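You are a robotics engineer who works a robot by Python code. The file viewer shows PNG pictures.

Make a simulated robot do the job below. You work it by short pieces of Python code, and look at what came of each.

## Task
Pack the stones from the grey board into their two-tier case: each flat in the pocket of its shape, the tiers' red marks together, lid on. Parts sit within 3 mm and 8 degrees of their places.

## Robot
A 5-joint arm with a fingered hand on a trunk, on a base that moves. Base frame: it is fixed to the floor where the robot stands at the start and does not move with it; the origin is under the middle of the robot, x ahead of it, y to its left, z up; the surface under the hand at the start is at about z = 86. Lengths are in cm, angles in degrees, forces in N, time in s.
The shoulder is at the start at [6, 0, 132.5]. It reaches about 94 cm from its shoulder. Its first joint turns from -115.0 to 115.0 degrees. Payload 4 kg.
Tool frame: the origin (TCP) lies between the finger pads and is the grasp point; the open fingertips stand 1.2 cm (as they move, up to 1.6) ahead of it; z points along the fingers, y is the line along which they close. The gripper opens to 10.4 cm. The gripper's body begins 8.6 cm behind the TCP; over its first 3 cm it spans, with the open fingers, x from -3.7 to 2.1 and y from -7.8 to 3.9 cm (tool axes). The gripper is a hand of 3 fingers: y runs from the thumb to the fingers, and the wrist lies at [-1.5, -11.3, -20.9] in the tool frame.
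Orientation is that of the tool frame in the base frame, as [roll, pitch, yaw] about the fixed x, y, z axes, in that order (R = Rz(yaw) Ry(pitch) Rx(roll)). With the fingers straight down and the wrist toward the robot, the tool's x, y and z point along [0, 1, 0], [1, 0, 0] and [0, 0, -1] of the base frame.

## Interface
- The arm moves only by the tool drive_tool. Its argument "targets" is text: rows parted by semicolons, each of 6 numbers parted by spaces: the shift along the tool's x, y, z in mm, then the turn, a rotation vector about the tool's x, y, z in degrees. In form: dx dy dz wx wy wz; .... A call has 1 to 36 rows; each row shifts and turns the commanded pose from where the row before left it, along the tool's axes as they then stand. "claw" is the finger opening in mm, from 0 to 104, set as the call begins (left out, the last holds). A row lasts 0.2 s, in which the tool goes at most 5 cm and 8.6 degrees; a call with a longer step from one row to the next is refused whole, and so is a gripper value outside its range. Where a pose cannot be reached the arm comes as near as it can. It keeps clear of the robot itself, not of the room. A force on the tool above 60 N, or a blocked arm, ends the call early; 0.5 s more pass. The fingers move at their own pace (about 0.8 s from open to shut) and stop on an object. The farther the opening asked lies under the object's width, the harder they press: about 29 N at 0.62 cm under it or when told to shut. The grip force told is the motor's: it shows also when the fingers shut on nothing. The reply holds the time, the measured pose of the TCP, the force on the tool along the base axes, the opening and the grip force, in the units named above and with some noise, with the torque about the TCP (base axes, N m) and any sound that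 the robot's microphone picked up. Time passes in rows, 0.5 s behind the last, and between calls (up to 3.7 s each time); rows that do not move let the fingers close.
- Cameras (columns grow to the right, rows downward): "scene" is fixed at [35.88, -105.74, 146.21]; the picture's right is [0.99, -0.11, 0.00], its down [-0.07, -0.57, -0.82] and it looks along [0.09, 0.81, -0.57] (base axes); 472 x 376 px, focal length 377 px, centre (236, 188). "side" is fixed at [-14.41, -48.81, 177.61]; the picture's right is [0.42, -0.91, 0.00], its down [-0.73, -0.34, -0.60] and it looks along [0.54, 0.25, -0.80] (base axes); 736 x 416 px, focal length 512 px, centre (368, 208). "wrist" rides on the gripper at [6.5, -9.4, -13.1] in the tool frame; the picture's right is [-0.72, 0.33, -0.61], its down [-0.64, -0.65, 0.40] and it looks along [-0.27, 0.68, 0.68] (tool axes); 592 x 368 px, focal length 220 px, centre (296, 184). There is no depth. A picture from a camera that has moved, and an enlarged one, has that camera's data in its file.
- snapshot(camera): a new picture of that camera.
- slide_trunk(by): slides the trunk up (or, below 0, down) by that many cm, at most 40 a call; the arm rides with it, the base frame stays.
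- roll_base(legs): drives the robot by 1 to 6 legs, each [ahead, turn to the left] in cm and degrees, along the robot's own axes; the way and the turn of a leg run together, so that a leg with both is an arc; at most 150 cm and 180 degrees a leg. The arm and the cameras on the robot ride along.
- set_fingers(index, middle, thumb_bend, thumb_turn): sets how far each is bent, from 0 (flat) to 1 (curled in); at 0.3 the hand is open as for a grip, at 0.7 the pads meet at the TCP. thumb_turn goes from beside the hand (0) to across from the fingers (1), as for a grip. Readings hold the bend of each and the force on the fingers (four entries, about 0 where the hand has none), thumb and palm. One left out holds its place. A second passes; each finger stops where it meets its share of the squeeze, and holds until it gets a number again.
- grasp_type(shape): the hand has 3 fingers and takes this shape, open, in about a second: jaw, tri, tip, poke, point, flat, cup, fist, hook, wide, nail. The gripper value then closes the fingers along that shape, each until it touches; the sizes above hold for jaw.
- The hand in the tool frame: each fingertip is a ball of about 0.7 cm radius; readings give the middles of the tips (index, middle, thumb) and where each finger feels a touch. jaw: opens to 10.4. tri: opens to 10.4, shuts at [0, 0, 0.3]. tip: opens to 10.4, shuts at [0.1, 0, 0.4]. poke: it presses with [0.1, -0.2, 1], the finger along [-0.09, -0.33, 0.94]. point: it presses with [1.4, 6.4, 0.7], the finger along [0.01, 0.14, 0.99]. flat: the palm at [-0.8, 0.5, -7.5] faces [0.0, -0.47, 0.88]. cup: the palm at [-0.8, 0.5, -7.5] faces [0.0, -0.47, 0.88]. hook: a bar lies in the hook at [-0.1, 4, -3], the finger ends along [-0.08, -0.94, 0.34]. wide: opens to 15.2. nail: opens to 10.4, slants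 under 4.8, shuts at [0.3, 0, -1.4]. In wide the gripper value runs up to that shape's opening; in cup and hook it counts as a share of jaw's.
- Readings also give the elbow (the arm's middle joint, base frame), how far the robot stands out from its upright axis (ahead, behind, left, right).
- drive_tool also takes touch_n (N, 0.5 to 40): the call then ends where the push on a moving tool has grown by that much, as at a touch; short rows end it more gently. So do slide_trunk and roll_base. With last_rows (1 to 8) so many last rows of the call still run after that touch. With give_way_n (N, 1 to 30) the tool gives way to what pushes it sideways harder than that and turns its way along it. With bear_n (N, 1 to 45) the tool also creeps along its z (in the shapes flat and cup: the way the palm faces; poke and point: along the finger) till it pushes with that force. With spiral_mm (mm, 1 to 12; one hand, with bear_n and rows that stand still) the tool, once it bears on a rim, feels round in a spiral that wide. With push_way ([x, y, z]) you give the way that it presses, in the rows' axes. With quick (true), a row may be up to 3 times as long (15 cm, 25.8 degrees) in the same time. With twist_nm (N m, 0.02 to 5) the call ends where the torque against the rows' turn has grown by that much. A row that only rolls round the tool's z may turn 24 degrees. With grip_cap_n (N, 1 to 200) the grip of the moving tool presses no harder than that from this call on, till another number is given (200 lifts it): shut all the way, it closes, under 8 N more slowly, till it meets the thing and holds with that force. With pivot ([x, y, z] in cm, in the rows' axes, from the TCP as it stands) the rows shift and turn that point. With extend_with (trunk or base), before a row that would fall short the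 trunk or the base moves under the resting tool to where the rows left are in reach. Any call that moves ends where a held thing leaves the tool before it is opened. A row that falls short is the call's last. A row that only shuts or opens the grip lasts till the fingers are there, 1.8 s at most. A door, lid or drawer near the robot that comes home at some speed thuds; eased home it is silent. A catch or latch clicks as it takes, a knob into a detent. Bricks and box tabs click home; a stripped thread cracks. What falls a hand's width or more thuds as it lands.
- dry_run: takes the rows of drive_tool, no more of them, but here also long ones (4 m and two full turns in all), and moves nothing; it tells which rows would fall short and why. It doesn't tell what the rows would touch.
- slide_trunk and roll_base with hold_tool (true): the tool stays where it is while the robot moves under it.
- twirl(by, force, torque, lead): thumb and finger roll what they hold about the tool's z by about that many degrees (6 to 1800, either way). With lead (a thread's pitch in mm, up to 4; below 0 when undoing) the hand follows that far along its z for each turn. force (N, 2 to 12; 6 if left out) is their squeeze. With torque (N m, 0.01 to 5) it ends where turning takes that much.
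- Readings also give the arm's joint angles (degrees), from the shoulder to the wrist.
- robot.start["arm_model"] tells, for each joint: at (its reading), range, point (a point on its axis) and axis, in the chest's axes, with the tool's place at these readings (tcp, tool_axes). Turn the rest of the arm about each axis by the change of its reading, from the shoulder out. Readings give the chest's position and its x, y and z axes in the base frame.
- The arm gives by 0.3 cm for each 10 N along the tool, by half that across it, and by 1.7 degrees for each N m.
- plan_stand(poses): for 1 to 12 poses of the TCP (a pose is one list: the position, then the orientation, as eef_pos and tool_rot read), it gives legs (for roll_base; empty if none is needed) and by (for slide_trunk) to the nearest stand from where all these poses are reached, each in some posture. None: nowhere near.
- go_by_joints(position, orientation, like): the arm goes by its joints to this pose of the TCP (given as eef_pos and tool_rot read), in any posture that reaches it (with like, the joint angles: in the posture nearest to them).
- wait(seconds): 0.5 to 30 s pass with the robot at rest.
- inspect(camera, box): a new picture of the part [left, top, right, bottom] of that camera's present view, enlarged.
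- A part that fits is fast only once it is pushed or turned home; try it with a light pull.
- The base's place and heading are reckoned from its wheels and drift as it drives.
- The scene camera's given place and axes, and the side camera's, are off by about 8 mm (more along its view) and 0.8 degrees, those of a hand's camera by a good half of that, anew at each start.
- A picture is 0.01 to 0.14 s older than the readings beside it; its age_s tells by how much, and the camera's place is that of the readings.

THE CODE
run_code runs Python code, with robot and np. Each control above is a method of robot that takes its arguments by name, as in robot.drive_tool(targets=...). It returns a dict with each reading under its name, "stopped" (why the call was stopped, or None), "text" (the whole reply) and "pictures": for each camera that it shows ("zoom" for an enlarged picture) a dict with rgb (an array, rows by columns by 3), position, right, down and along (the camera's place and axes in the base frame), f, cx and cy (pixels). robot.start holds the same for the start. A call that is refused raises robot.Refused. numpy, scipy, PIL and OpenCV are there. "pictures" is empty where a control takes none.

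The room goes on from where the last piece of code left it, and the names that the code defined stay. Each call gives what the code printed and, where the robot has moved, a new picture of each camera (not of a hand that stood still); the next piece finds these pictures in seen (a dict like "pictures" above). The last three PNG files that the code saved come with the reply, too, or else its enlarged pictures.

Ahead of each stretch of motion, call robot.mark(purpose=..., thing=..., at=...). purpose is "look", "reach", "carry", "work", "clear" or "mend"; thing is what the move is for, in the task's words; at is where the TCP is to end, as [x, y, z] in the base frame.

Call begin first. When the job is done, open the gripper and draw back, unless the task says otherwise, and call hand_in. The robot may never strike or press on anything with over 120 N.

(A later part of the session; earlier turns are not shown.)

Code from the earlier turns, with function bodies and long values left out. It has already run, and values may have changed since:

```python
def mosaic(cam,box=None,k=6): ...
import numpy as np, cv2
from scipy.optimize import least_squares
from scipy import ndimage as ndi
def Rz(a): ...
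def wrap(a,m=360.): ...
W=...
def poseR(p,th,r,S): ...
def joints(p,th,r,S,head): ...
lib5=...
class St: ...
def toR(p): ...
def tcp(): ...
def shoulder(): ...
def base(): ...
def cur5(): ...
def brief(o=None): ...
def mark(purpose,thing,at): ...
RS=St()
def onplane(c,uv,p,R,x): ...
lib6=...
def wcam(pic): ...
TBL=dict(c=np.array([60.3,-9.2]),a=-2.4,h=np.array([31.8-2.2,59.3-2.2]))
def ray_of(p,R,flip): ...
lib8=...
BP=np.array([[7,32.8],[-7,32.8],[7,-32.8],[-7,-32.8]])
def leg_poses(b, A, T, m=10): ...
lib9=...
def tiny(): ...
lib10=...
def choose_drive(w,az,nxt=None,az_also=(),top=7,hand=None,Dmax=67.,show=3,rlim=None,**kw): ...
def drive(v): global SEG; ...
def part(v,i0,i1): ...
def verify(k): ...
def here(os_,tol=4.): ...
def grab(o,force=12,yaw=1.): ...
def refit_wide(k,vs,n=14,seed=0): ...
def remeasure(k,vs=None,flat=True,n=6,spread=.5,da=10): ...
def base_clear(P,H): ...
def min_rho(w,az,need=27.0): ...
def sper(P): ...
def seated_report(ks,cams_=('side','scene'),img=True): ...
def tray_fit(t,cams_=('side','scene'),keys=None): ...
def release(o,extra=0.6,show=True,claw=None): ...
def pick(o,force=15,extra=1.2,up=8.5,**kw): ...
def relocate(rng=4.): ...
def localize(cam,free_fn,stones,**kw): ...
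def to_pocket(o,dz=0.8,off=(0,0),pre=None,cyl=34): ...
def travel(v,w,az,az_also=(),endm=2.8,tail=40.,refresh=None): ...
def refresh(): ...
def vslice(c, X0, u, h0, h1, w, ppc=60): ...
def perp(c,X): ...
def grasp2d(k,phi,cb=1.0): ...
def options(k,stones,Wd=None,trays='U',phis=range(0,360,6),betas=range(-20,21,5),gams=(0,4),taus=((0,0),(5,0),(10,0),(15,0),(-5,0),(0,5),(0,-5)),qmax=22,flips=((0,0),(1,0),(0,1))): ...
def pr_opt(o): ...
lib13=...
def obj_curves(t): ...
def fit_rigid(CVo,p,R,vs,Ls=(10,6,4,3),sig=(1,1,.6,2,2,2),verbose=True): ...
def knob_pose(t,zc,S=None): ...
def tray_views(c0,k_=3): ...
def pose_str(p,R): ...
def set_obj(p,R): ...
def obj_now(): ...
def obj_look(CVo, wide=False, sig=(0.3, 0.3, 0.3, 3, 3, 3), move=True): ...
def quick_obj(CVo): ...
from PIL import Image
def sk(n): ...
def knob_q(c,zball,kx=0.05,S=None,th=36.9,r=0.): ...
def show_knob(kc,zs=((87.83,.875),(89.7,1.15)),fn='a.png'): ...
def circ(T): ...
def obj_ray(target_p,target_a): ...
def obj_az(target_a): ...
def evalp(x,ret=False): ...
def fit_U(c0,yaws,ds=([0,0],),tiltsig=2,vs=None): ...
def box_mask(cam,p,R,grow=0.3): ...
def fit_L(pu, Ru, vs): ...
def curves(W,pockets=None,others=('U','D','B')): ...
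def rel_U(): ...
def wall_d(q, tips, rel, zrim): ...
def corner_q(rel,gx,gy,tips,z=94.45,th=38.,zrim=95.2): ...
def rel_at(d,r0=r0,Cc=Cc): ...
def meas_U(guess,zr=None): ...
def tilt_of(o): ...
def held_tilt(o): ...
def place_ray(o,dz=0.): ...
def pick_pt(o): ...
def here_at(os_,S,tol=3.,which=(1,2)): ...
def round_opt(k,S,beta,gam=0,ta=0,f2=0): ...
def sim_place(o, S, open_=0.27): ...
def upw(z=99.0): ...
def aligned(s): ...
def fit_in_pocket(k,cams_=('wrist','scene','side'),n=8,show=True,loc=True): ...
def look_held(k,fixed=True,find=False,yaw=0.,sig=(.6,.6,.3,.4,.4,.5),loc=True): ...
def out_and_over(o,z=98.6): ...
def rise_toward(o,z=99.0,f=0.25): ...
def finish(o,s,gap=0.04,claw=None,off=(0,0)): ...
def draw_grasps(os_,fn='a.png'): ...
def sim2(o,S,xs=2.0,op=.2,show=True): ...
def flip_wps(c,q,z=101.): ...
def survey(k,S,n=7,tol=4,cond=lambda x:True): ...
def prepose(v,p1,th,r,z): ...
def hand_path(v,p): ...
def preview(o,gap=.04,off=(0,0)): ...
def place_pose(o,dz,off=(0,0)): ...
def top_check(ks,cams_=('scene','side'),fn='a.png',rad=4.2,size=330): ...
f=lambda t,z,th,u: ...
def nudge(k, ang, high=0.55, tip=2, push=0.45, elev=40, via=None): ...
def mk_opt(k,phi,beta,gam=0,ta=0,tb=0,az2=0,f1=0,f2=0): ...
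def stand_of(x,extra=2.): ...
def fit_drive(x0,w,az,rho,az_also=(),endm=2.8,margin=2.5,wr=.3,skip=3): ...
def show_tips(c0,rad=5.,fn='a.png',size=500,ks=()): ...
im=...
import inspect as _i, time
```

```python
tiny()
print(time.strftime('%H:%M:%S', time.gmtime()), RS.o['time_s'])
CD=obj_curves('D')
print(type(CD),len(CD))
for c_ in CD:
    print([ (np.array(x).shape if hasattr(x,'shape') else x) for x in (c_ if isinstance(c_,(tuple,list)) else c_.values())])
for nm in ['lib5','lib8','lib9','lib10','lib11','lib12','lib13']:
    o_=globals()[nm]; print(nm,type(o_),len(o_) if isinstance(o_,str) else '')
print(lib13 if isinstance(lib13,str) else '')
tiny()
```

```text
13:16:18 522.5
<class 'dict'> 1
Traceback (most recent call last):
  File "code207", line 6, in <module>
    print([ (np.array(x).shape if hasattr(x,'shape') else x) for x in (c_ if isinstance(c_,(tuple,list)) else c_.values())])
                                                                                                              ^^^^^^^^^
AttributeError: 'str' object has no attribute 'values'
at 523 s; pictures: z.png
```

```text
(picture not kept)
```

```python
tiny()
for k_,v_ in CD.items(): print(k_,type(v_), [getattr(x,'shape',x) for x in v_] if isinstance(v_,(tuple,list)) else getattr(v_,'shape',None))
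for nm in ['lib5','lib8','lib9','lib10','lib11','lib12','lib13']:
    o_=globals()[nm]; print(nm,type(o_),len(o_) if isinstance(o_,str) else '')
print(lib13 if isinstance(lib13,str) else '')
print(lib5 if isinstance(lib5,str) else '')
tiny()
```

```text
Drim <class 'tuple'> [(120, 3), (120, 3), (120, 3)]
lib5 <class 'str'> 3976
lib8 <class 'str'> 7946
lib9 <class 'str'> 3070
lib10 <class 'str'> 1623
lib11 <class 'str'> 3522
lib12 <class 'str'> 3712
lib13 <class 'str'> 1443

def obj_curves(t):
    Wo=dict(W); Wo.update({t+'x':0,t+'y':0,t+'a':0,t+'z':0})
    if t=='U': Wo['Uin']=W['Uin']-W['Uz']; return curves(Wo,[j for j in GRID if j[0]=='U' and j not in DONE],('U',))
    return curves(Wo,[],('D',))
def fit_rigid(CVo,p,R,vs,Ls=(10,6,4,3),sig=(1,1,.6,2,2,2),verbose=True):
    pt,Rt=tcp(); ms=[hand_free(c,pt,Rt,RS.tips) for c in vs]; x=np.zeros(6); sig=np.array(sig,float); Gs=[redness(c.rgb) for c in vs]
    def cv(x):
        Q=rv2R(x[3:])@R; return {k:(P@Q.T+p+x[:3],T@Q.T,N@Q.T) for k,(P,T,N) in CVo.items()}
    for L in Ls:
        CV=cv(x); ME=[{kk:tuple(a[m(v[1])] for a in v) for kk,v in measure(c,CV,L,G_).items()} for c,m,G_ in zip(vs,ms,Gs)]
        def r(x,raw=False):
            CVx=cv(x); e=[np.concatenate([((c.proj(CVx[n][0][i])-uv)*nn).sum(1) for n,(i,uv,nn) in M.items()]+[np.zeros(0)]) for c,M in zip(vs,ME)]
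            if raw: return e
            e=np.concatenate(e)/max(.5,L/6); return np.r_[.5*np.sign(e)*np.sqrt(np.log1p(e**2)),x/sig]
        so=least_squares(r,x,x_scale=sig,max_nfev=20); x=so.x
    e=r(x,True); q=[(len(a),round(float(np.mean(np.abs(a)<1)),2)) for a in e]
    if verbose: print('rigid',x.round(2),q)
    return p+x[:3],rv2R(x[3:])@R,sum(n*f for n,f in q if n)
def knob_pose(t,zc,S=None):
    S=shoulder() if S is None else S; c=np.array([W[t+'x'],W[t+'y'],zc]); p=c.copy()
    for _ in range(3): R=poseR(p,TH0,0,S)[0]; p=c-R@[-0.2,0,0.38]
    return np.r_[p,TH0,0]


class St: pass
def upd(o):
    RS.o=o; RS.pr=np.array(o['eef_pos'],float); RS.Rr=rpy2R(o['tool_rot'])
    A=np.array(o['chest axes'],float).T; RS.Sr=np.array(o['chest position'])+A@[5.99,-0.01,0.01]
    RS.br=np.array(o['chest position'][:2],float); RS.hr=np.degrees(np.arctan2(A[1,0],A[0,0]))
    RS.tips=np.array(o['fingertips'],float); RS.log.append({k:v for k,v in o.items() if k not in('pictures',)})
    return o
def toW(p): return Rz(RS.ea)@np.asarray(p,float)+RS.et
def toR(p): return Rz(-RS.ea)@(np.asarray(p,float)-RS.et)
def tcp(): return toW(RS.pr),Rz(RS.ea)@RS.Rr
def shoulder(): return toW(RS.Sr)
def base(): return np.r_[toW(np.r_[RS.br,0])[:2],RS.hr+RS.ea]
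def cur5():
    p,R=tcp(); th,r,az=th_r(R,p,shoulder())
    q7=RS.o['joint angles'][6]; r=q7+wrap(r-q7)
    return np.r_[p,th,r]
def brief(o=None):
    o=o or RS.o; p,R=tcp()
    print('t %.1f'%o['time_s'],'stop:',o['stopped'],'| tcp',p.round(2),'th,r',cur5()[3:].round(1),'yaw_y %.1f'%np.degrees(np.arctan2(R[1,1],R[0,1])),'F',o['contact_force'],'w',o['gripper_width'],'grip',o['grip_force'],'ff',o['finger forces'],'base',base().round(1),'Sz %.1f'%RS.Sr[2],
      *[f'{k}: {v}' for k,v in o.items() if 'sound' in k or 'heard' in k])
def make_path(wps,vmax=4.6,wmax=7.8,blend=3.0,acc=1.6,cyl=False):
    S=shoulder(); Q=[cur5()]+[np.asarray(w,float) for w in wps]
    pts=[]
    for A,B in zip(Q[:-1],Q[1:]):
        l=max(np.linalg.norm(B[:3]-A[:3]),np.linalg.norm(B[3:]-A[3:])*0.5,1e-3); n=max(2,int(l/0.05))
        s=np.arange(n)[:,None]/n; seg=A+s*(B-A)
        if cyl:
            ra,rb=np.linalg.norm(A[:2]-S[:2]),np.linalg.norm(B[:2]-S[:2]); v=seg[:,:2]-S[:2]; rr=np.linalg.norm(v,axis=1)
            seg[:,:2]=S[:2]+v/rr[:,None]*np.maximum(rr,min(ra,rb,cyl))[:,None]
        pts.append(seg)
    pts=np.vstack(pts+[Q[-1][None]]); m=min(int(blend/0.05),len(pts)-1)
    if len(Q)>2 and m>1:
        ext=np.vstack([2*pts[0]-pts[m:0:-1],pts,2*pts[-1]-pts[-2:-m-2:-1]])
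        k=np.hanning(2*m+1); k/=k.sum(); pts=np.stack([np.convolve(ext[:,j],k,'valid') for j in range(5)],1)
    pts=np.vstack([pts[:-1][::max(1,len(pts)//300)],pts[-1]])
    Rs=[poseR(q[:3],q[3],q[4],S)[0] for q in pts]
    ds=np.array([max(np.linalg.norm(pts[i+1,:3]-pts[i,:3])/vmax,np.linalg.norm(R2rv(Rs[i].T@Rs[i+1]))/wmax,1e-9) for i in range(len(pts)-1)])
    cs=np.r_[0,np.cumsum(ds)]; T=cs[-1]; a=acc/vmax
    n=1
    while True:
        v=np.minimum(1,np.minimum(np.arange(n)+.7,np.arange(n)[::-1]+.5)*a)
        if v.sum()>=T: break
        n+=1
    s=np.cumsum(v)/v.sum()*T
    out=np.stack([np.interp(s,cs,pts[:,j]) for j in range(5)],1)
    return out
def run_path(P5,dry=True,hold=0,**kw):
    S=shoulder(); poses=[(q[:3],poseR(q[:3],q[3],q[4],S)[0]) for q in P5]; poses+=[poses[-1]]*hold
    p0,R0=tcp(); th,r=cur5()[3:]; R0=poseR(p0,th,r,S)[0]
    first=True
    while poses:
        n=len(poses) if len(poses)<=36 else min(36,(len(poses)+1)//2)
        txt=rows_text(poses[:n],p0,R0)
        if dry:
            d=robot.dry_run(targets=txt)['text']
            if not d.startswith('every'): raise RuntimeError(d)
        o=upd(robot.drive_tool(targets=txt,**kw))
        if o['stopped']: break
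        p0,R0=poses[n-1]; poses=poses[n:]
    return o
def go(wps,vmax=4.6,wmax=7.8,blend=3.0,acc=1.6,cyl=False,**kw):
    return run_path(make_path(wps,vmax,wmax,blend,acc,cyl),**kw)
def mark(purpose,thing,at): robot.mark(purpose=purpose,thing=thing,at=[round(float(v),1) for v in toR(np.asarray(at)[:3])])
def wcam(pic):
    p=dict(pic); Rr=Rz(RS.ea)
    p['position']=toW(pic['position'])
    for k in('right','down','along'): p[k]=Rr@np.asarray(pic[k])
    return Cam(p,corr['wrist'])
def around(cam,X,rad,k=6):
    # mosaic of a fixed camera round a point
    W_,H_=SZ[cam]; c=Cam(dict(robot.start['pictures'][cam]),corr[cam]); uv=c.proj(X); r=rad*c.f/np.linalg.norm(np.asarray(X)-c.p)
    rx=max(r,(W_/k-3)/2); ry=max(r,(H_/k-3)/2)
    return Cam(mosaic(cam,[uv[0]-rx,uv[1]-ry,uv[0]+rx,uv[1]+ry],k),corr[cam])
at 523 s; pictures: z.png
```

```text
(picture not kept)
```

```python
tiny()
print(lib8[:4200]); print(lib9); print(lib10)
c0=np.array([W['Dx'],W['Dy'],W['Dz']])
vs=tray_views(c0)
pD,RD_,sc_=fit_rigid(CD,c0,Rz(W['Da']),vs,Ls=(8,5,3),sig=(1,1,.3,.3,.3,2)); print(pose_str(pD,RD_))
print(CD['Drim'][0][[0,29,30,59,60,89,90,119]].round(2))
tiny()
```

```text
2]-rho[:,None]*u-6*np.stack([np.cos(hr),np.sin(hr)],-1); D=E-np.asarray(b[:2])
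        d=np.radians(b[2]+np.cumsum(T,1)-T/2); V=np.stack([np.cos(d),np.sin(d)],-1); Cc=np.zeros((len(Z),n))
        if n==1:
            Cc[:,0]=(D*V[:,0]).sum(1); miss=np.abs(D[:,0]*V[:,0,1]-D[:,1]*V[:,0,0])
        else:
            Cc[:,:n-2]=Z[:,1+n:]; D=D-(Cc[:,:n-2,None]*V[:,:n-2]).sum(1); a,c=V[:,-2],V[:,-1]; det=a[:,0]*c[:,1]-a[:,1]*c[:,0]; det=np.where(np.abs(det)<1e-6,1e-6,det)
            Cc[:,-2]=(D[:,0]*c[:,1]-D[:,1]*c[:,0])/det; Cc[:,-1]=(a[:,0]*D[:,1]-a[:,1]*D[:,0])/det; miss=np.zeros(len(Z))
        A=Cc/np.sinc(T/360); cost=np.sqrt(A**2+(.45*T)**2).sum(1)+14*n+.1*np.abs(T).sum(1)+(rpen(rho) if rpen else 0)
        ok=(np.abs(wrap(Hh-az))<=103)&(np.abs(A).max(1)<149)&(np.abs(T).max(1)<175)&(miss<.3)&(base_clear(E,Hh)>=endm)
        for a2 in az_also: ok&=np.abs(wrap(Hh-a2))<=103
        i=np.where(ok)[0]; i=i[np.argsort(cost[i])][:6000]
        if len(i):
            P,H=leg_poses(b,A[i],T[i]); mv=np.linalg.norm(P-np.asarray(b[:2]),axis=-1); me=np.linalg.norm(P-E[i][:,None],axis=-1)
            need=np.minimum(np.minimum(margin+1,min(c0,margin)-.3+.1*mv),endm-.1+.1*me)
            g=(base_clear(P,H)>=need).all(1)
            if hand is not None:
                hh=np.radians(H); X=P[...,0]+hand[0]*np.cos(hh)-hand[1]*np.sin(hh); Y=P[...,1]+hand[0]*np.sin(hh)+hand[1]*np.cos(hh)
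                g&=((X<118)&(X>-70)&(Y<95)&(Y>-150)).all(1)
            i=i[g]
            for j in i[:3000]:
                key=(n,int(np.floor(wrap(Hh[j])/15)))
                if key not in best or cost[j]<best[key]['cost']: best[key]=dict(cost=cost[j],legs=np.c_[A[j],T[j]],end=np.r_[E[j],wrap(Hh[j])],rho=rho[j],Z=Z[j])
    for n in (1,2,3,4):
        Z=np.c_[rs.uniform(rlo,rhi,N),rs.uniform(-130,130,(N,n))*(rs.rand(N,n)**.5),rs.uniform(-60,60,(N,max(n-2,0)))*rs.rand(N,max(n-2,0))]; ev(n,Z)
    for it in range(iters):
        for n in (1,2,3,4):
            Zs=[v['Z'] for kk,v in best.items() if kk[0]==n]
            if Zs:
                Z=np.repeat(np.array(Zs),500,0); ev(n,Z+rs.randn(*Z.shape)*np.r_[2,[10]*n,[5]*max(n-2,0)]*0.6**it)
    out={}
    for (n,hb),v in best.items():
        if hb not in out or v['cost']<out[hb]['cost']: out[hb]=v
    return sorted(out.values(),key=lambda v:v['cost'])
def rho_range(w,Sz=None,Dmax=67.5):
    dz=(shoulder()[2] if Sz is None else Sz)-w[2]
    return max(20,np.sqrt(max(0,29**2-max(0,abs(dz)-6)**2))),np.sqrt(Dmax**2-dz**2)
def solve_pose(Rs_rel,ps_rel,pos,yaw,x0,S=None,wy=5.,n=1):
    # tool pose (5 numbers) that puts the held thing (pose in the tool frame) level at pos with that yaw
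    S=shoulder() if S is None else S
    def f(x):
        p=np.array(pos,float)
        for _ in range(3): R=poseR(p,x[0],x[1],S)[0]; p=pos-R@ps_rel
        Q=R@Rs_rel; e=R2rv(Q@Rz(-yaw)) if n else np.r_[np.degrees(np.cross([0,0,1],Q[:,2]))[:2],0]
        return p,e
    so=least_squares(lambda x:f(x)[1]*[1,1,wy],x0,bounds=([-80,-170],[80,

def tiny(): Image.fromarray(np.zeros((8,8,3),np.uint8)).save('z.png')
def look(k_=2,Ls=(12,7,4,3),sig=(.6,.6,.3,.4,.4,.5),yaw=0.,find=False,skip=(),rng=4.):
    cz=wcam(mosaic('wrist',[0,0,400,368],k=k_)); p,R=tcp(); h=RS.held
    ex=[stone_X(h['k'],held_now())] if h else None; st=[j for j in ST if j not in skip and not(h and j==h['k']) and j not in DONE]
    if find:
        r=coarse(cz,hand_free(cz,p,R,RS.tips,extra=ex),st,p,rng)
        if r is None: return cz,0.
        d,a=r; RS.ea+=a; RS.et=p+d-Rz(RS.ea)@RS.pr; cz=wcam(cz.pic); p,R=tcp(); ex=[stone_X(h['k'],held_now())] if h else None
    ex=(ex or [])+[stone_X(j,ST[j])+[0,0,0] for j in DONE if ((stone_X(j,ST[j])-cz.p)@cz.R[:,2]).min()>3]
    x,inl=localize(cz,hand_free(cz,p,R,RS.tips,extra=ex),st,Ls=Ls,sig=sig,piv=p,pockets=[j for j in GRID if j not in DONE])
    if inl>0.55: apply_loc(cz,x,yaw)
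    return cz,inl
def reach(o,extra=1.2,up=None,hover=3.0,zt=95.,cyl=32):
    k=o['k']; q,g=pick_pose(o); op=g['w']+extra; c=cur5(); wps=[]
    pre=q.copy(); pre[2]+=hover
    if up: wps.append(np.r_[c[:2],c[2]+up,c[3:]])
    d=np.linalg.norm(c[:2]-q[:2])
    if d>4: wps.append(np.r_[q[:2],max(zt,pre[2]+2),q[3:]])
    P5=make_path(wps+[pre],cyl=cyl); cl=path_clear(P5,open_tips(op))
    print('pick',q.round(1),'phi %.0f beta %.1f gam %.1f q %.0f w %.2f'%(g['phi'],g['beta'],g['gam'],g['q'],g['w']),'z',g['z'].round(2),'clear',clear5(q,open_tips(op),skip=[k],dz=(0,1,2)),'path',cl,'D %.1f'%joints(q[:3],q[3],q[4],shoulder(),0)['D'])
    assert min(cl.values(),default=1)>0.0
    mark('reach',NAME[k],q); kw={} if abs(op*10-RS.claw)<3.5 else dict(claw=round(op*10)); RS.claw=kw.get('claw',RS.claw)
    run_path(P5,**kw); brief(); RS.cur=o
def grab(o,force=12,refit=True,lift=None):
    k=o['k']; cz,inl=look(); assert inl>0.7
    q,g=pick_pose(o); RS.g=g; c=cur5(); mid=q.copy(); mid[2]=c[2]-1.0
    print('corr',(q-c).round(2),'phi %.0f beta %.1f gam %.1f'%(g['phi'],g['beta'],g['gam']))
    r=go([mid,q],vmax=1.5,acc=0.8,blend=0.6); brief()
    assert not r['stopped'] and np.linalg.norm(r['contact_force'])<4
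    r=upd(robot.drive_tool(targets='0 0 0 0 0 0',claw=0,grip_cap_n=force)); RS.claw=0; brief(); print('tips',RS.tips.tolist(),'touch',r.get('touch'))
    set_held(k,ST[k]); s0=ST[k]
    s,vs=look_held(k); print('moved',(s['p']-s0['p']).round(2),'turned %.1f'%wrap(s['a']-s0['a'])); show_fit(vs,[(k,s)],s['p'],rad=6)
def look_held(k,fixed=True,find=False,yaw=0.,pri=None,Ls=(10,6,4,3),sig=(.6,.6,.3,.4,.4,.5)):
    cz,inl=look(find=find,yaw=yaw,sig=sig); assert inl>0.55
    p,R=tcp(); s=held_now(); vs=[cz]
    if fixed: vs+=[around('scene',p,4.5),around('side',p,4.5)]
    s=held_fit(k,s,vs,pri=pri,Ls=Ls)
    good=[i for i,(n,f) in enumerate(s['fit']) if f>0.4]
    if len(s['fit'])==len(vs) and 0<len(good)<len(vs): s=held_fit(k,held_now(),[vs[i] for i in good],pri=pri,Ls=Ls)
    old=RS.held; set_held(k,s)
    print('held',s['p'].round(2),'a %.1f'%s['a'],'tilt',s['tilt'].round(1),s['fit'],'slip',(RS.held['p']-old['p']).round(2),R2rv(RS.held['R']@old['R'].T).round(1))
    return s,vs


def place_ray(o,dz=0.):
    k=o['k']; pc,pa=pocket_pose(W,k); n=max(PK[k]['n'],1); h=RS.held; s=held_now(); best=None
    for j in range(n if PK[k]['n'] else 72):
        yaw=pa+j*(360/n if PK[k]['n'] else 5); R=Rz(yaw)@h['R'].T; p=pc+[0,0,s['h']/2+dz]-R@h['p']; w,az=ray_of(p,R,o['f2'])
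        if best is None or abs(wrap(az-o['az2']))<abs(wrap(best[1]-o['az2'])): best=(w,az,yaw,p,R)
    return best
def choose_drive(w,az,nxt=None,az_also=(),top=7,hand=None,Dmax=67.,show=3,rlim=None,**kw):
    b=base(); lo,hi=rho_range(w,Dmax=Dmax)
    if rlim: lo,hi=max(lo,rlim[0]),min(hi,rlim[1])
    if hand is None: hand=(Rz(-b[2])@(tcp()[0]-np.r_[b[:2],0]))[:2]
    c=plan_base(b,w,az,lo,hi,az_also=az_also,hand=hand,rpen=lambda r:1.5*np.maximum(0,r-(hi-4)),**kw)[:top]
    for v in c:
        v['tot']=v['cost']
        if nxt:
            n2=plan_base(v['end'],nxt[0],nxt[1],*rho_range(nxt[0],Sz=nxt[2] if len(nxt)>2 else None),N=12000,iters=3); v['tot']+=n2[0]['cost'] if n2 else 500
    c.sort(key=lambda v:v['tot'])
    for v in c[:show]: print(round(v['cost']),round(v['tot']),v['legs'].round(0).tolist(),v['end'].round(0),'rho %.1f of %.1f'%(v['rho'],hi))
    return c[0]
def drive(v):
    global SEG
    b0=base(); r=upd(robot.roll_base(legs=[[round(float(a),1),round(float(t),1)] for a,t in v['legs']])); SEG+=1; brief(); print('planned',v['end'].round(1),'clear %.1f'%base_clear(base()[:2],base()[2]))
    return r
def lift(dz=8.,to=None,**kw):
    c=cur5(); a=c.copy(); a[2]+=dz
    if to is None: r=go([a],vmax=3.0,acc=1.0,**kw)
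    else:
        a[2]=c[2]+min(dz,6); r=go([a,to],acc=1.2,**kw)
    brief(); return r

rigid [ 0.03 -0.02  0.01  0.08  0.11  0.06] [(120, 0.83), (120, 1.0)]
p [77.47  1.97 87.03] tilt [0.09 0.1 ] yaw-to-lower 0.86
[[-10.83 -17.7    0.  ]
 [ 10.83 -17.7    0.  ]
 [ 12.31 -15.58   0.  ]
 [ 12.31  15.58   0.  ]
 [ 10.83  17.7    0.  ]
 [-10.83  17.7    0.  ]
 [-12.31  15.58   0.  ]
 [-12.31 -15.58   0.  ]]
at 523 s; pictures: z.png
```

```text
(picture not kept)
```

```python
tiny()
W['Dx'],W['Dy']=pD[0],pD[1]; W['Da']=W['La']+0.82
KD=np.array([W['Dx'],W['Dy']]); KUc=np.array([W['Ux'],W['Uy']])
def yaw_of(q,S): R=poseR(q[:3],q[3],q[4],S)[0]; return np.degrees(np.arctan2(R[1,1],R[0,1]))
def stand_eval(S):
    q1=knob_q(KD,88.3,-.05,S); q2=knob_q(KUc,88.3+7.9,-.05,S); q3=q2+[0,0,1.8,0,0]
    return wrap(yaw_of(q2,S)-yaw_of(q1,S))-(W['Ua']-W['Da']),[round(joints(q[:3],q[3],q[4],S,0)['D'],1) for q in (q1,q2,q3)]
u=(KD-KUc)/np.linalg.norm(KD-KUc); nl_=np.array([-u[1],u[0]]); print(u,np.linalg.norm(KD-KUc),W['Ua']-W['Da'])
for d in (42,43,44,45):
    for e in (0,1.5,3):
        S=np.r_[KUc-d*u+e*nl_,120.2]; print(d,e,S.round(1),stand_eval(S),[round(float(base_clear(S[:2]-6*np.array([np.cos(np.radians(h)),np.sin(np.radians(h))]),h)),1) for h in (0,20,40,60,80,95)])
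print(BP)
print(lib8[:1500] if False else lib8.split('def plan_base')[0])
tiny()
```

```text
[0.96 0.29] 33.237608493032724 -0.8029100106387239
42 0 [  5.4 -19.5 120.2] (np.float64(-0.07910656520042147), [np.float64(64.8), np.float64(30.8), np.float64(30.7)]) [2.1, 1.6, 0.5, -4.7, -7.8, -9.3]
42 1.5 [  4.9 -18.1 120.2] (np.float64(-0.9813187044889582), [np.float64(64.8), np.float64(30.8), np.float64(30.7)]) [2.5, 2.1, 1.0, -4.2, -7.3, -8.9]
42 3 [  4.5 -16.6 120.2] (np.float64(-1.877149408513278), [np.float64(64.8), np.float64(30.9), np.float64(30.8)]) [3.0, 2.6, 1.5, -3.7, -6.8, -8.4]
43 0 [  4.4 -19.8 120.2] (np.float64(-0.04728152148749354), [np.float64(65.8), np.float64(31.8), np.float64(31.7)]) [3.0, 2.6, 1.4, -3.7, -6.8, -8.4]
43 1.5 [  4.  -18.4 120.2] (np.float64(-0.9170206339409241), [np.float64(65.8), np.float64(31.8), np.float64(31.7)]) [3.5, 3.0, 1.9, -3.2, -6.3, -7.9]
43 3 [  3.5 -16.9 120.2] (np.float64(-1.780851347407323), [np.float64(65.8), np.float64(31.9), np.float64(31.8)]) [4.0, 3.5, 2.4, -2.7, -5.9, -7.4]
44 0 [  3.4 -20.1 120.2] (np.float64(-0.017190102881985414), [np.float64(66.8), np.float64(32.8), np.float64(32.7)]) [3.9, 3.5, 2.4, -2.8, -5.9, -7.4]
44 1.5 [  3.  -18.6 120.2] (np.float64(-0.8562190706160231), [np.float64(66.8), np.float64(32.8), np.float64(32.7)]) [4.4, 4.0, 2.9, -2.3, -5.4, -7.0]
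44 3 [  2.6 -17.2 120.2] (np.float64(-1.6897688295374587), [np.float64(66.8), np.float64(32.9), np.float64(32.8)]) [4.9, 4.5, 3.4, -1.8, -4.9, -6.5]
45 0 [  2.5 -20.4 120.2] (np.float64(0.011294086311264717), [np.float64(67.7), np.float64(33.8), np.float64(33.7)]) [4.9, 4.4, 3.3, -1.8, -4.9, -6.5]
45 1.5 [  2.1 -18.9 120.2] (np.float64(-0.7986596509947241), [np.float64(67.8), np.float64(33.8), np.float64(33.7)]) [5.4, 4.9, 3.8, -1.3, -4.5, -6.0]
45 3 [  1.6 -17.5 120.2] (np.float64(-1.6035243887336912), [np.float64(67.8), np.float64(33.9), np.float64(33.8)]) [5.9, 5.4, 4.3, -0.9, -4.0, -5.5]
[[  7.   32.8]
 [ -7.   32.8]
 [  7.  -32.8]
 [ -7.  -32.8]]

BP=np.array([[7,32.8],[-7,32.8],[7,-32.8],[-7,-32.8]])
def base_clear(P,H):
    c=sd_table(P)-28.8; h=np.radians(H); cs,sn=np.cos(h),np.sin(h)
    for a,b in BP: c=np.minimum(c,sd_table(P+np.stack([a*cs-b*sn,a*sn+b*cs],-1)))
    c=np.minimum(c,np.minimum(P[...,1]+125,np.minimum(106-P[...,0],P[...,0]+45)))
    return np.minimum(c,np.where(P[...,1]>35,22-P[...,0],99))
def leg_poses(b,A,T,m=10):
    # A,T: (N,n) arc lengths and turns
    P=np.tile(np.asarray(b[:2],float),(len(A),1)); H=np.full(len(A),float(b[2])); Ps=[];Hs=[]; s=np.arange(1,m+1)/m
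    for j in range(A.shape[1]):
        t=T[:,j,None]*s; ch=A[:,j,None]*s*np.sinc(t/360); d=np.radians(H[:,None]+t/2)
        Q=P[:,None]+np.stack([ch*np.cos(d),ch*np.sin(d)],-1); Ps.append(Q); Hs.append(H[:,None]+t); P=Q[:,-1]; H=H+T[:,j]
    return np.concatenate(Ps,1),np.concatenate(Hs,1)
at 523 s; pictures: z.png
```

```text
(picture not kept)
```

```python
tiny()
Sg=np.r_[KUc-43.5*u,120.2]; qg=knob_q(KD,88.3,-.05,Sg); Rg=poseR(qg[:3],qg[3],qg[4],Sg)[0]
wg,azg=ray_of(qg[:3],Rg,False); rhog=np.linalg.norm(wg[:2]-Sg[:2]); print(wg,azg,rhog,np.degrees(np.arctan2(*(wg[:2]-Sg[:2])[::-1])))
try:
    v0=choose_drive(wg,azg,rlim=(rhog-.3,rhog+.3),show=8,top=10,Dmax=68)
except Exception as e: print(e)
for x0_ in ([[-22,47],[-45,0],[4,-70]],[[-20,50],[-50,-10],[5,-55]],[[-25,55],[-48,-25],[6,-45]],[[-20,45],[-55,-55]]):
    v=fit_drive(x0_,wg,azg,rhog,wr=1.)
tiny()
```

```text
[ 66.95  -2.46 109.62] 15.49555660472987 65.40706258949996 15.495556604729874
178 178 [[-24.0, 54.0], [-56.0, -12.0], [10.0, -57.0]] [ -2. -23.  27.] rho 65.7 of 65.7
178 178 [[-26.0, 55.0], [-55.0, -14.0], [11.0, -52.0]] [ -2. -23.  30.] rho 65.7 of 65.7
180 180 [[-27.0, 56.0], [-49.0, -15.0], [9.0, -68.0]] [ -2. -21.  15.] rho 65.4 of 65.7
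185 185 [[-24.0, 54.0], [-50.0, -12.0], [8.0, -83.0]] [ -2. -20.  -0.] rho 65.4 of 65.7
190 190 [[-21.0, 53.0], [-51.0, -18.0], [10.0, -92.0]] [ -2. -18. -15.] rho 65.1 of 65.7
190 190 [[-52.0, 12.0], [-6.0, -76.0], [44.0, -17.0]] [ -1. -16. -40.] rho 65.7 of 65.7
legs [[-15.0, 46.4], [-64.8, -0.0], [10.5, -58.9]] end [ -1.4 -22.9  29.2] miss 0.0 rho 65.5 minclear 2.5
legs [[-15.0, 46.4], [-64.8, -0.0], [10.5, -58.6]] end [ -1.4 -22.9  29.5] miss 0.0 rho 65.5 minclear 2.5
legs [[-15.0, 46.4], [-64.5, 0.0], [10.3, -59.6]] end [ -1.5 -22.8  28.5] miss 0.0 rho 65.5 minclear 2.5
legs [[-15.9, 49.3], [-60.0, -3.6]] end [ -5.4 -27.7  87.4] miss 0.7 rho 74.6 minclear 2.4
at 523 s; pictures: z.png
```

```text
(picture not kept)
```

```python
tiny()
v=fit_drive([[-16,47],[-64,0],[11,-58]],wg,azg,rhog,wr=1.,margin=3.6,endm=2.8)
print(hand_path(v,tcp()[0]))
assert v['minclear']>2.6 and abs(v['rho']-rhog)<.7
mark('reach','lid',qg)
v1=part(v,0,2); r=drive(v1); assert not r['stopped']
relocate()
tiny()
```

```text
legs [[-22.2, 47.7], [-60.0, -0.0], [12.8, -61.9]] end [ -1.5 -22.7  27.4] miss 0.0 rho 65.5 minclear 2.8
[[72.0, 42.0], [61.0, 61.0], [43.0, 75.0], [43.0, 45.0], [43.0, 15.0], [62.0, -12.0], [65.0, -45.0]]
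odo [ -6.  -33.   90.1] planned [ -7.9 -33.1  89.4] t 528.3 stop None
coarse [ 2.25 -0.75] 0.0 score 32 med 8 n 179
base [ -7.9 -33.1  89.4] clear 4.5 NOT FIXED
at 528 s; pictures: scene, wrist, side, z.png
```

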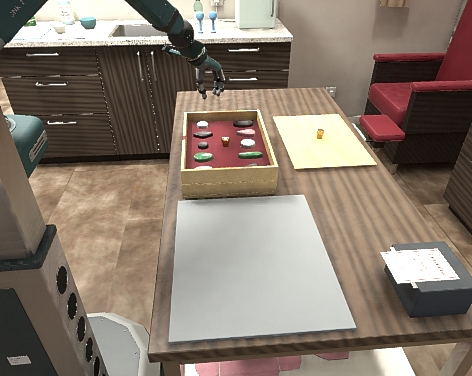

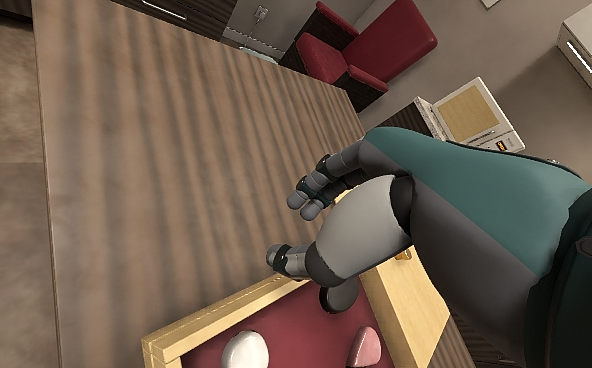

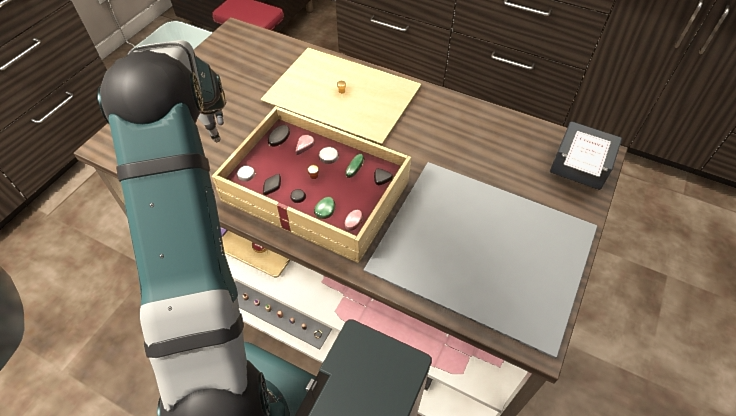

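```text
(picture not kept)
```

```python
tiny()
print(lib6[lib6.find('def localize'):] if 'def localize' in lib6 else '')
print(tcp()[0],RS.locn,RS.locsd,TBL)
show_tips(tcp()[0])
tiny()
```

```text
[42.63 15.31 99.26] 33 0.4 {'c': array([60.3, -9.2]), 'a': -2.4, 'h': array([29.6, 57.1])}
at 528 s; pictures: a.png, z.png
```

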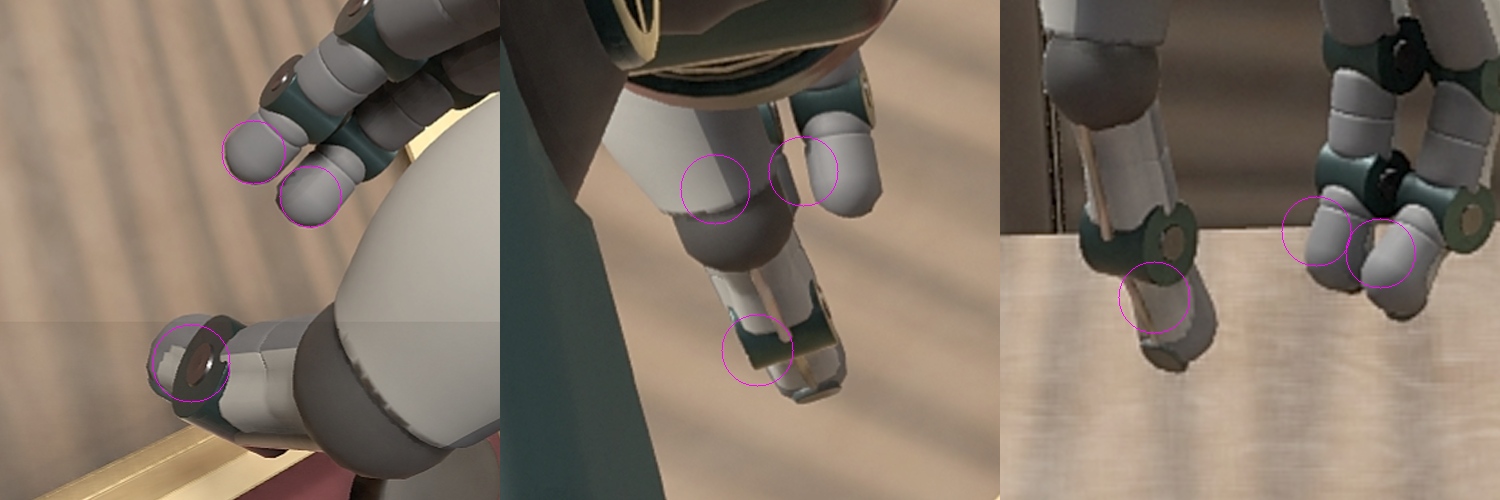

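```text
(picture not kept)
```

```python
tiny()
RS.et=RS.et+np.array([.2,-.95,-.2])
cz=wcam(mosaic('wrist',[0,0,592,368],k=2))
def overlay(cz,fn='a.png',lid=True):
    im=cz.rgb.copy()
    CVs=curves(W,[],('U','D') if lid else ('U',))
    for k_,(P,T,N) in CVs.items():
        ok=((P-cz.p)@cz.R[:,2])>2
        for q in cz.proj(P[ok]): cv2.circle(im,tuple(np.round(q).astype(int)),1,(0,255,255),-1)
    t=np.linspace(-1,1,100)
    E=np.vstack([np.c_[-np.ones(100),t],np.c_[t,np.ones(100)],np.c_[np.ones(100),t]])*TBL['h']; E=np.c_[E@Rz(TBL['a'])[:2,:2].T+TBL['c'],np.full(300,86.1)]
    ok=((E-cz.p)@cz.R[:,2])>2
    for q in cz.proj(E[ok]): cv2.circle(im,tuple(np.round(q).astype(int)),1,(255,255,0),-1)
    Image.fromarray(im).save(fn)
overlay(cz)
print(list(curves(W,[],('U','D')).keys()))
import inspect
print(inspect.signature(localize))
tiny()
```

```text
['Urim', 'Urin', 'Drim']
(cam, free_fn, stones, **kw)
at 528 s; pictures: a.png, z.png
```

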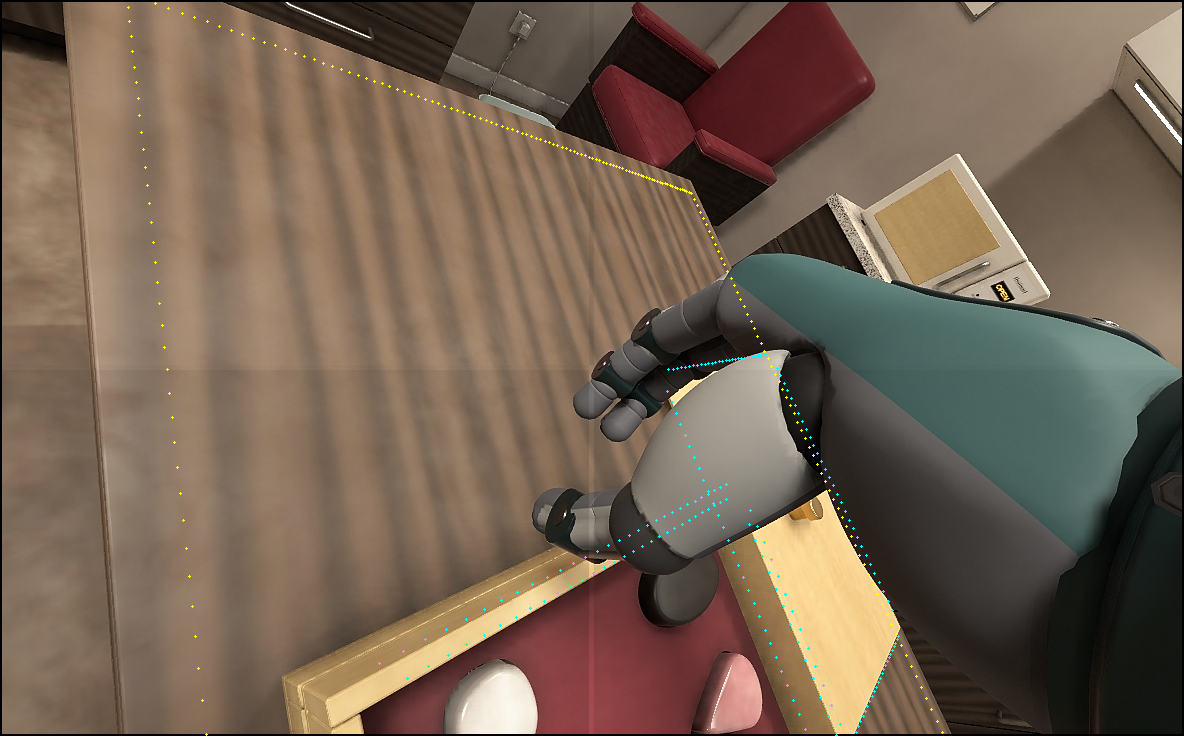

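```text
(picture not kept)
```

```python
tiny()
g_=cv2.GaussianBlur(cz.rgb.astype(np.float32),(0,0),1.)
def edge_pts(a,b,n=30,L=9):
    a,b=np.array(a,float),np.array(b,float); t=(b-a)/np.linalg.norm(b-a); nn=np.array([-t[1],t[0]]); out=[]; s=np.arange(-L,L+.01,.25)
    for f in np.linspace(0,1,n):
        c=a+f*(b-a); P=c+s[:,None]*nn
        pr=np.mean([np.stack([ndi.map_coordinates(g_[...,j],[P[:,1]+k*t[1],P[:,0]+k*t[0]],order=1) for j in range(3)],1) for k in(-2,-1,0,1,2)],0)
        d=np.linalg.norm(np.gradient(pr,axis=0),axis=1); out.append(P[np.argmax(d)])
    return np.array(out)
def line_dir(P,z):
    X=np.array([onplane(cz,q,z) for q in P]); keep=np.ones(len(X),bool)
    for _ in range(4):
        c=X[keep].mean(0); d=np.linalg.svd(X[keep]-c)[2][0]; e=(X-c)[:,:2]@[-d[1],d[0]]; keep=np.abs(e)<max(.03,2*np.median(np.abs(e)))
    return c.round(2),round((np.degrees(np.arctan2(d[1],d[0]))+45)%90-45,2),round(float(np.std(e[keep])),3),round(float(np.ptp(X@d)),1)
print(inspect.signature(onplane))
print('near edge',line_dir(edge_pts((67,50),(122,720),L=12),86.1))
print('far edge',line_dir(edge_pts((300,36),(680,177)),86.1))
print('case foot',line_dir(edge_pts((300,669),(540,553),L=6),86.1))
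im=cv2.resize(cz.rgb[640:736,260:400],None,fx=7,fy=7,interpolation=cv2.INTER_CUBIC); Image.fromarray(im).save('a.png')
Uc_=np.array([W['Ux'],W['Uy'],0])+Rz(W['Ua'])@[-W['hx'],W['hy'],0]
for z in (86.1,W['Lz'],W['Uz']): print(z,(cz.proj(Uc_+[0,0,z])).round(1))
print(cz.p, cz.proj(np.r_[KD,89.9]))
tiny()
```

```text
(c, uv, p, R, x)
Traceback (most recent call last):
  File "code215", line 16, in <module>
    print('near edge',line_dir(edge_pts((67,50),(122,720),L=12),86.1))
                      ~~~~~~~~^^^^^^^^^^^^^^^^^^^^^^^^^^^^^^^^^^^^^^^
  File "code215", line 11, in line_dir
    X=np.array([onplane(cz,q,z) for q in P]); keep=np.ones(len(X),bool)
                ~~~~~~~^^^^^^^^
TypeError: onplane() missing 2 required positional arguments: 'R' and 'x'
at 528 s; pictures: z.png
```

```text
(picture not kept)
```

```python
tiny()
def backp(cam,uv,z):
    # inverts cam.proj on the plane z
    d=cam.R@np.array([(uv[0]-cam.cx)/cam.f,(uv[1]-cam.cy)/cam.f,1.]); X=cam.p+d*(z-cam.p[2])/d[2]
    so=least_squares(lambda xy:cam.proj(np.r_[xy,z])-uv,X[:2]); return np.r_[so.x,z]
print([a for a in vars(cz)])
def line_dir(P,z):
    X=np.array([backp(cz,q,z) for q in P]); keep=np.ones(len(X),bool)
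    for _ in range(4):
        c=X[keep].mean(0); d=np.linalg.svd(X[keep]-c)[2][0]; e=(X-c)[:,:2]@[-d[1],d[0]]; keep=np.abs(e)<max(.03,2*np.median(np.abs(e)))
    return c.round(2),round((np.degrees(np.arctan2(d[1],d[0]))+45)%90-45,2),round(float(np.std(e[keep])),3),round(float(np.ptp(X@d)),1)
print('near edge',line_dir(edge_pts((67,50),(122,720),L=12),86.1))
print('far edge',line_dir(edge_pts((300,36),(680,177)),86.1))
print('case foot',line_dir(edge_pts((300,669),(540,553),L=6),86.1))
im=cv2.resize(cz.rgb[640:736,260:400],None,fx=7,fy=7,interpolation=cv2.INTER_CUBIC); Image.fromarray(im).save('a.png')
Uc_=np.array([W['Ux'],W['Uy'],0])+Rz(W['Ua'])@[-W['hx'],W['hy'],0]
for z in (86.1,W['Lz'],W['Uz']): print(z,(cz.proj(Uc_+[0,0,z])).round(1))
print(cz.p, cz.proj(np.r_[KD,89.9]),Uc_)
tiny()
```

```text
['pic', 'rgb', 'f', 'cx', 'cy', 'R0', 'p0', 'R', 'p']
near edge (array([29.94, 25.53, 86.1 ]), np.float64(-1.74), 0.024, 31.6)
far edge (array([59.67, 50.59, 86.1 ]), np.float64(-2.01), 0.017, 49.1)
case foot (array([40.29, 10.32, 86.1 ]), np.float64(-1.94), 0.007, 13.0)
86.1 [284.9 670.1]
90.23118458429346 [300.9 678.2]
94.63499309386795 [325.8 690.8]
[ 31.68  13.78 111.83] [818.16 507.74] [34.12 10.67  0.  ]
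at 528 s; pictures: a.png, z.png
```

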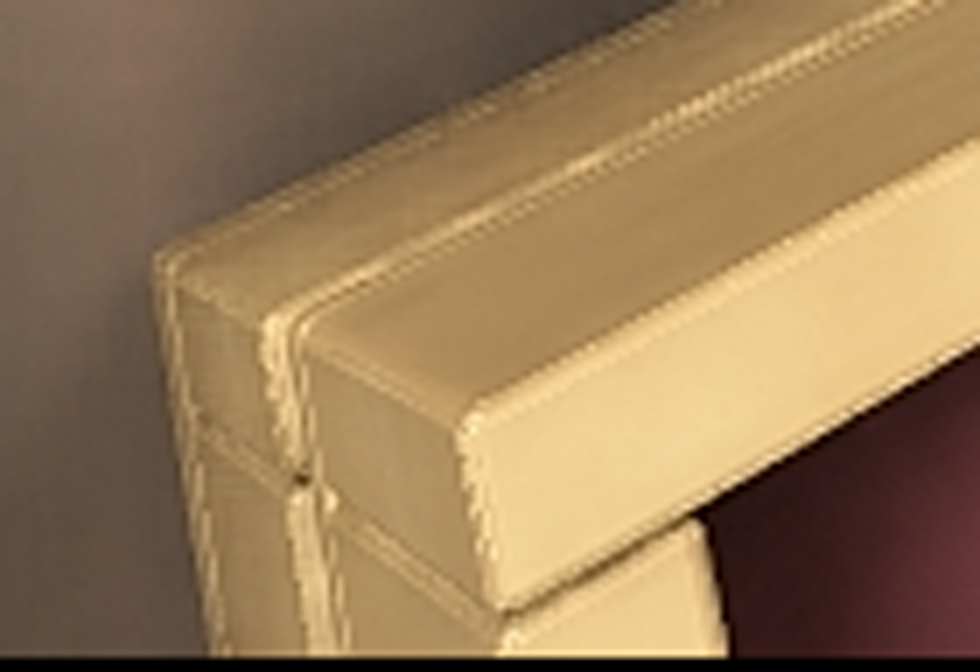

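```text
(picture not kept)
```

```python
tiny()
cp=cz.p.copy(); crel=toR(cp); RS.ea-=0.45; RS.et=cp-Rz(RS.ea)@crel
cz=wcam(cz.pic); Xc=backp(cz,(326,698.3),W['Uz']); dd=Uc_[:2]-Xc[:2]; print(dd); RS.et[:2]+=dd
print(base(),base_clear(base()[:2],base()[2]))
b=base()
def f_leg(x):
    P,H=leg_poses(b,x[None,:1],x[None,1:],16); h=np.radians(H[0,-1]); S_=P[0,-1]+6*np.array([np.cos(h),np.sin(h)]); c=base_clear(P,H)[0]
    return np.r_[S_-Sg[:2],3*np.maximum(0,2.6-c)]
so=least_squares(f_leg,[12.8,-62.]); v2=part(dict(legs=so.x[None]),0,1); print(so.x,so.fun[:2],v2['end'],v2['minclear'])
e_=v2['end']; Se=np.r_[e_[:2]+6*np.array([np.cos(np.radians(e_[2])),np.sin(np.radians(e_[2]))]),120.2]; print(Se,stand_eval(Se),hand_path(v2,tcp()[0]))
tiny()
```

```text
[0.06 0.2 ]
[ -8.   -33.5   88.92] 4.669848377298614
[ 13.25 -61.05] [-0. -0.] [ -1.38 -22.74  27.88] 2.661099436876608
[  3.92 -19.93 120.2 ] (np.float64(-0.03202729501632229), [np.float64(66.3), np.float64(32.3), np.float64(32.2)]) [[43.0, 14.0], [62.0, -12.0], [65.0, -44.0]]
at 528 s; pictures: z.png
```

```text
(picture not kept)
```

```python
tiny()
mark('reach','lid',qg)
r=drive(v2); assert not r['stopped']
relocate()
print(shoulder(),stand_eval(shoulder()),cur5())
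tiny()
```

```text
odo [ -1.6 -22.9  25.8] planned [ -1.4 -22.7  27.9] t 531.5 stop None
coarse [-0.25  0.5 ] 0.0 score 22 med 4 n 48
base [ -1.4 -22.7  27.9] clear 2.7 NOT FIXED
[  3.92 -19.95 119.9 ] (np.float64(-0.025057138877715435), [np.float64(66.2), np.float64(32.3), np.float64(32.2)]) [ 65.25 -44.22  99.01  37.     0.26]
at 531 s; pictures: scene, wrist, side, z.png
```

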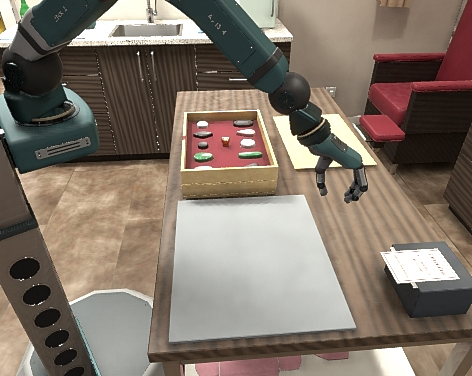

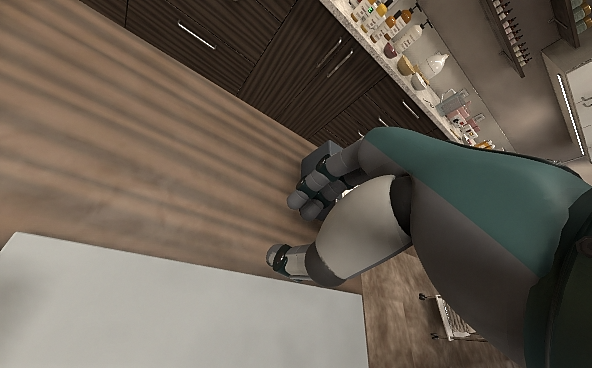

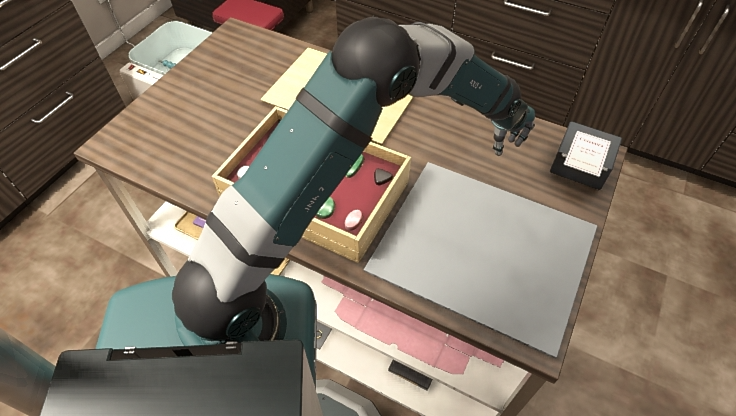

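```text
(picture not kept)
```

```python
tiny()
cz=wcam(mosaic('wrist',[0,0,592,368],k=2)); g_=cv2.GaussianBlur(cz.rgb.astype(np.float32),(0,0),1.)
print('board edge',line_dir(edge_pts((50,467),(520,554),L=8),W['Bz']))
print('table far edge',line_dir(edge_pts((200,8),(600,275),L=10),86.1))
Bc=np.array([W['Bx'],W['By'],W['Bz']]); Bcs=[Bc+Rz(W['Ba'])@[W['Bhx'],s*W['Bhy'],0] for s in (1,-1)]
print(Bcs,[cz.proj(x).round(1) for x in Bcs])
im=np.hstack([cv2.resize(cz.rgb[440:500,0:70],None,fx=8,fy=8,interpolation=cv2.INTER_CUBIC),cv2.resize(cz.rgb[560:620,690:760],None,fx=8,fy=8,interpolation=cv2.INTER_CUBIC)]); Image.fromarray(im).save('d.png')
show_tips(tcp()[0])
tiny()
```

```text
board edge (array([ 64.02, -37.03,  86.8 ]), np.float64(-2.47), 0.005, 20.1)
table far edge (array([ 91.1 , -39.67,  86.1 ]), np.float64(-2.52), 0.016, 33.6)
[array([ 64.06, -27.67,  86.8 ]), array([ 62.42, -67.37,  86.8 ])] [array([ 11.1, 469.1]), array([721.3, 593.4])]
at 531 s; pictures: d.png, a.png, z.png
```

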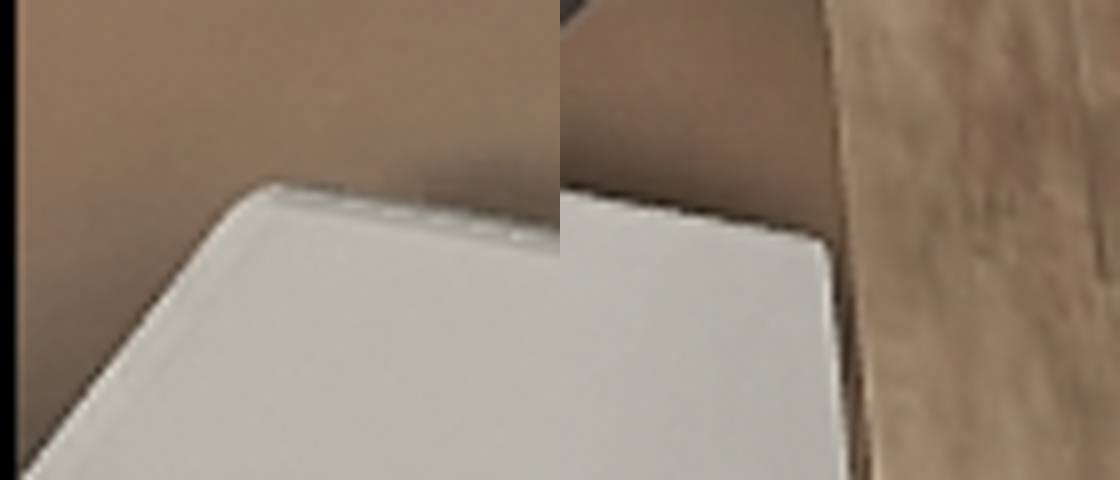

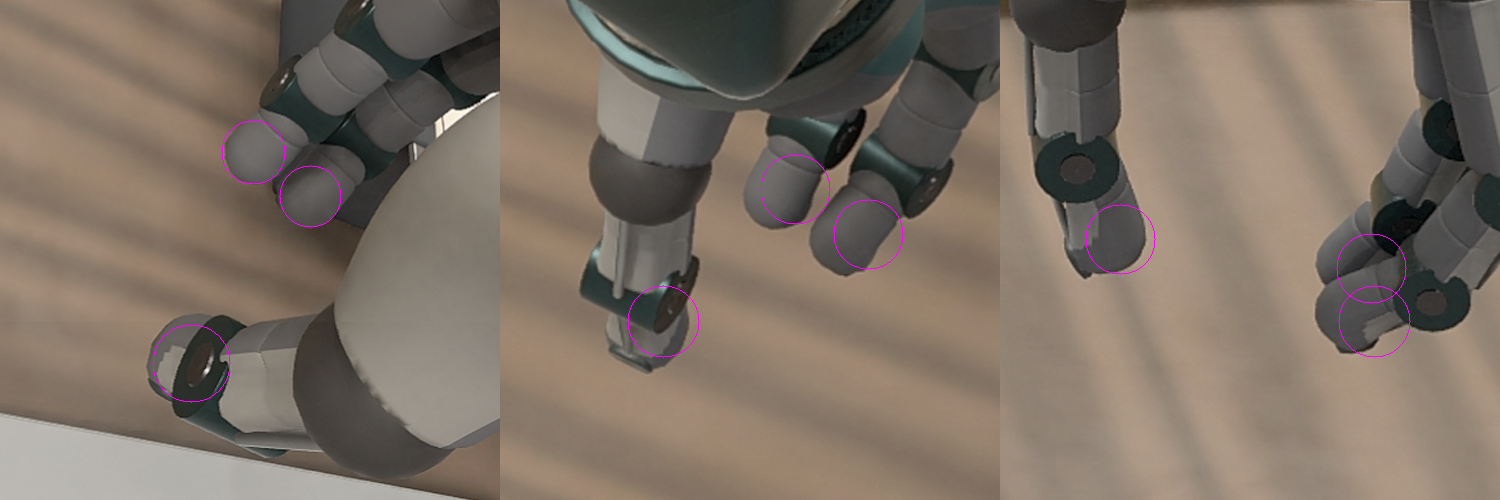

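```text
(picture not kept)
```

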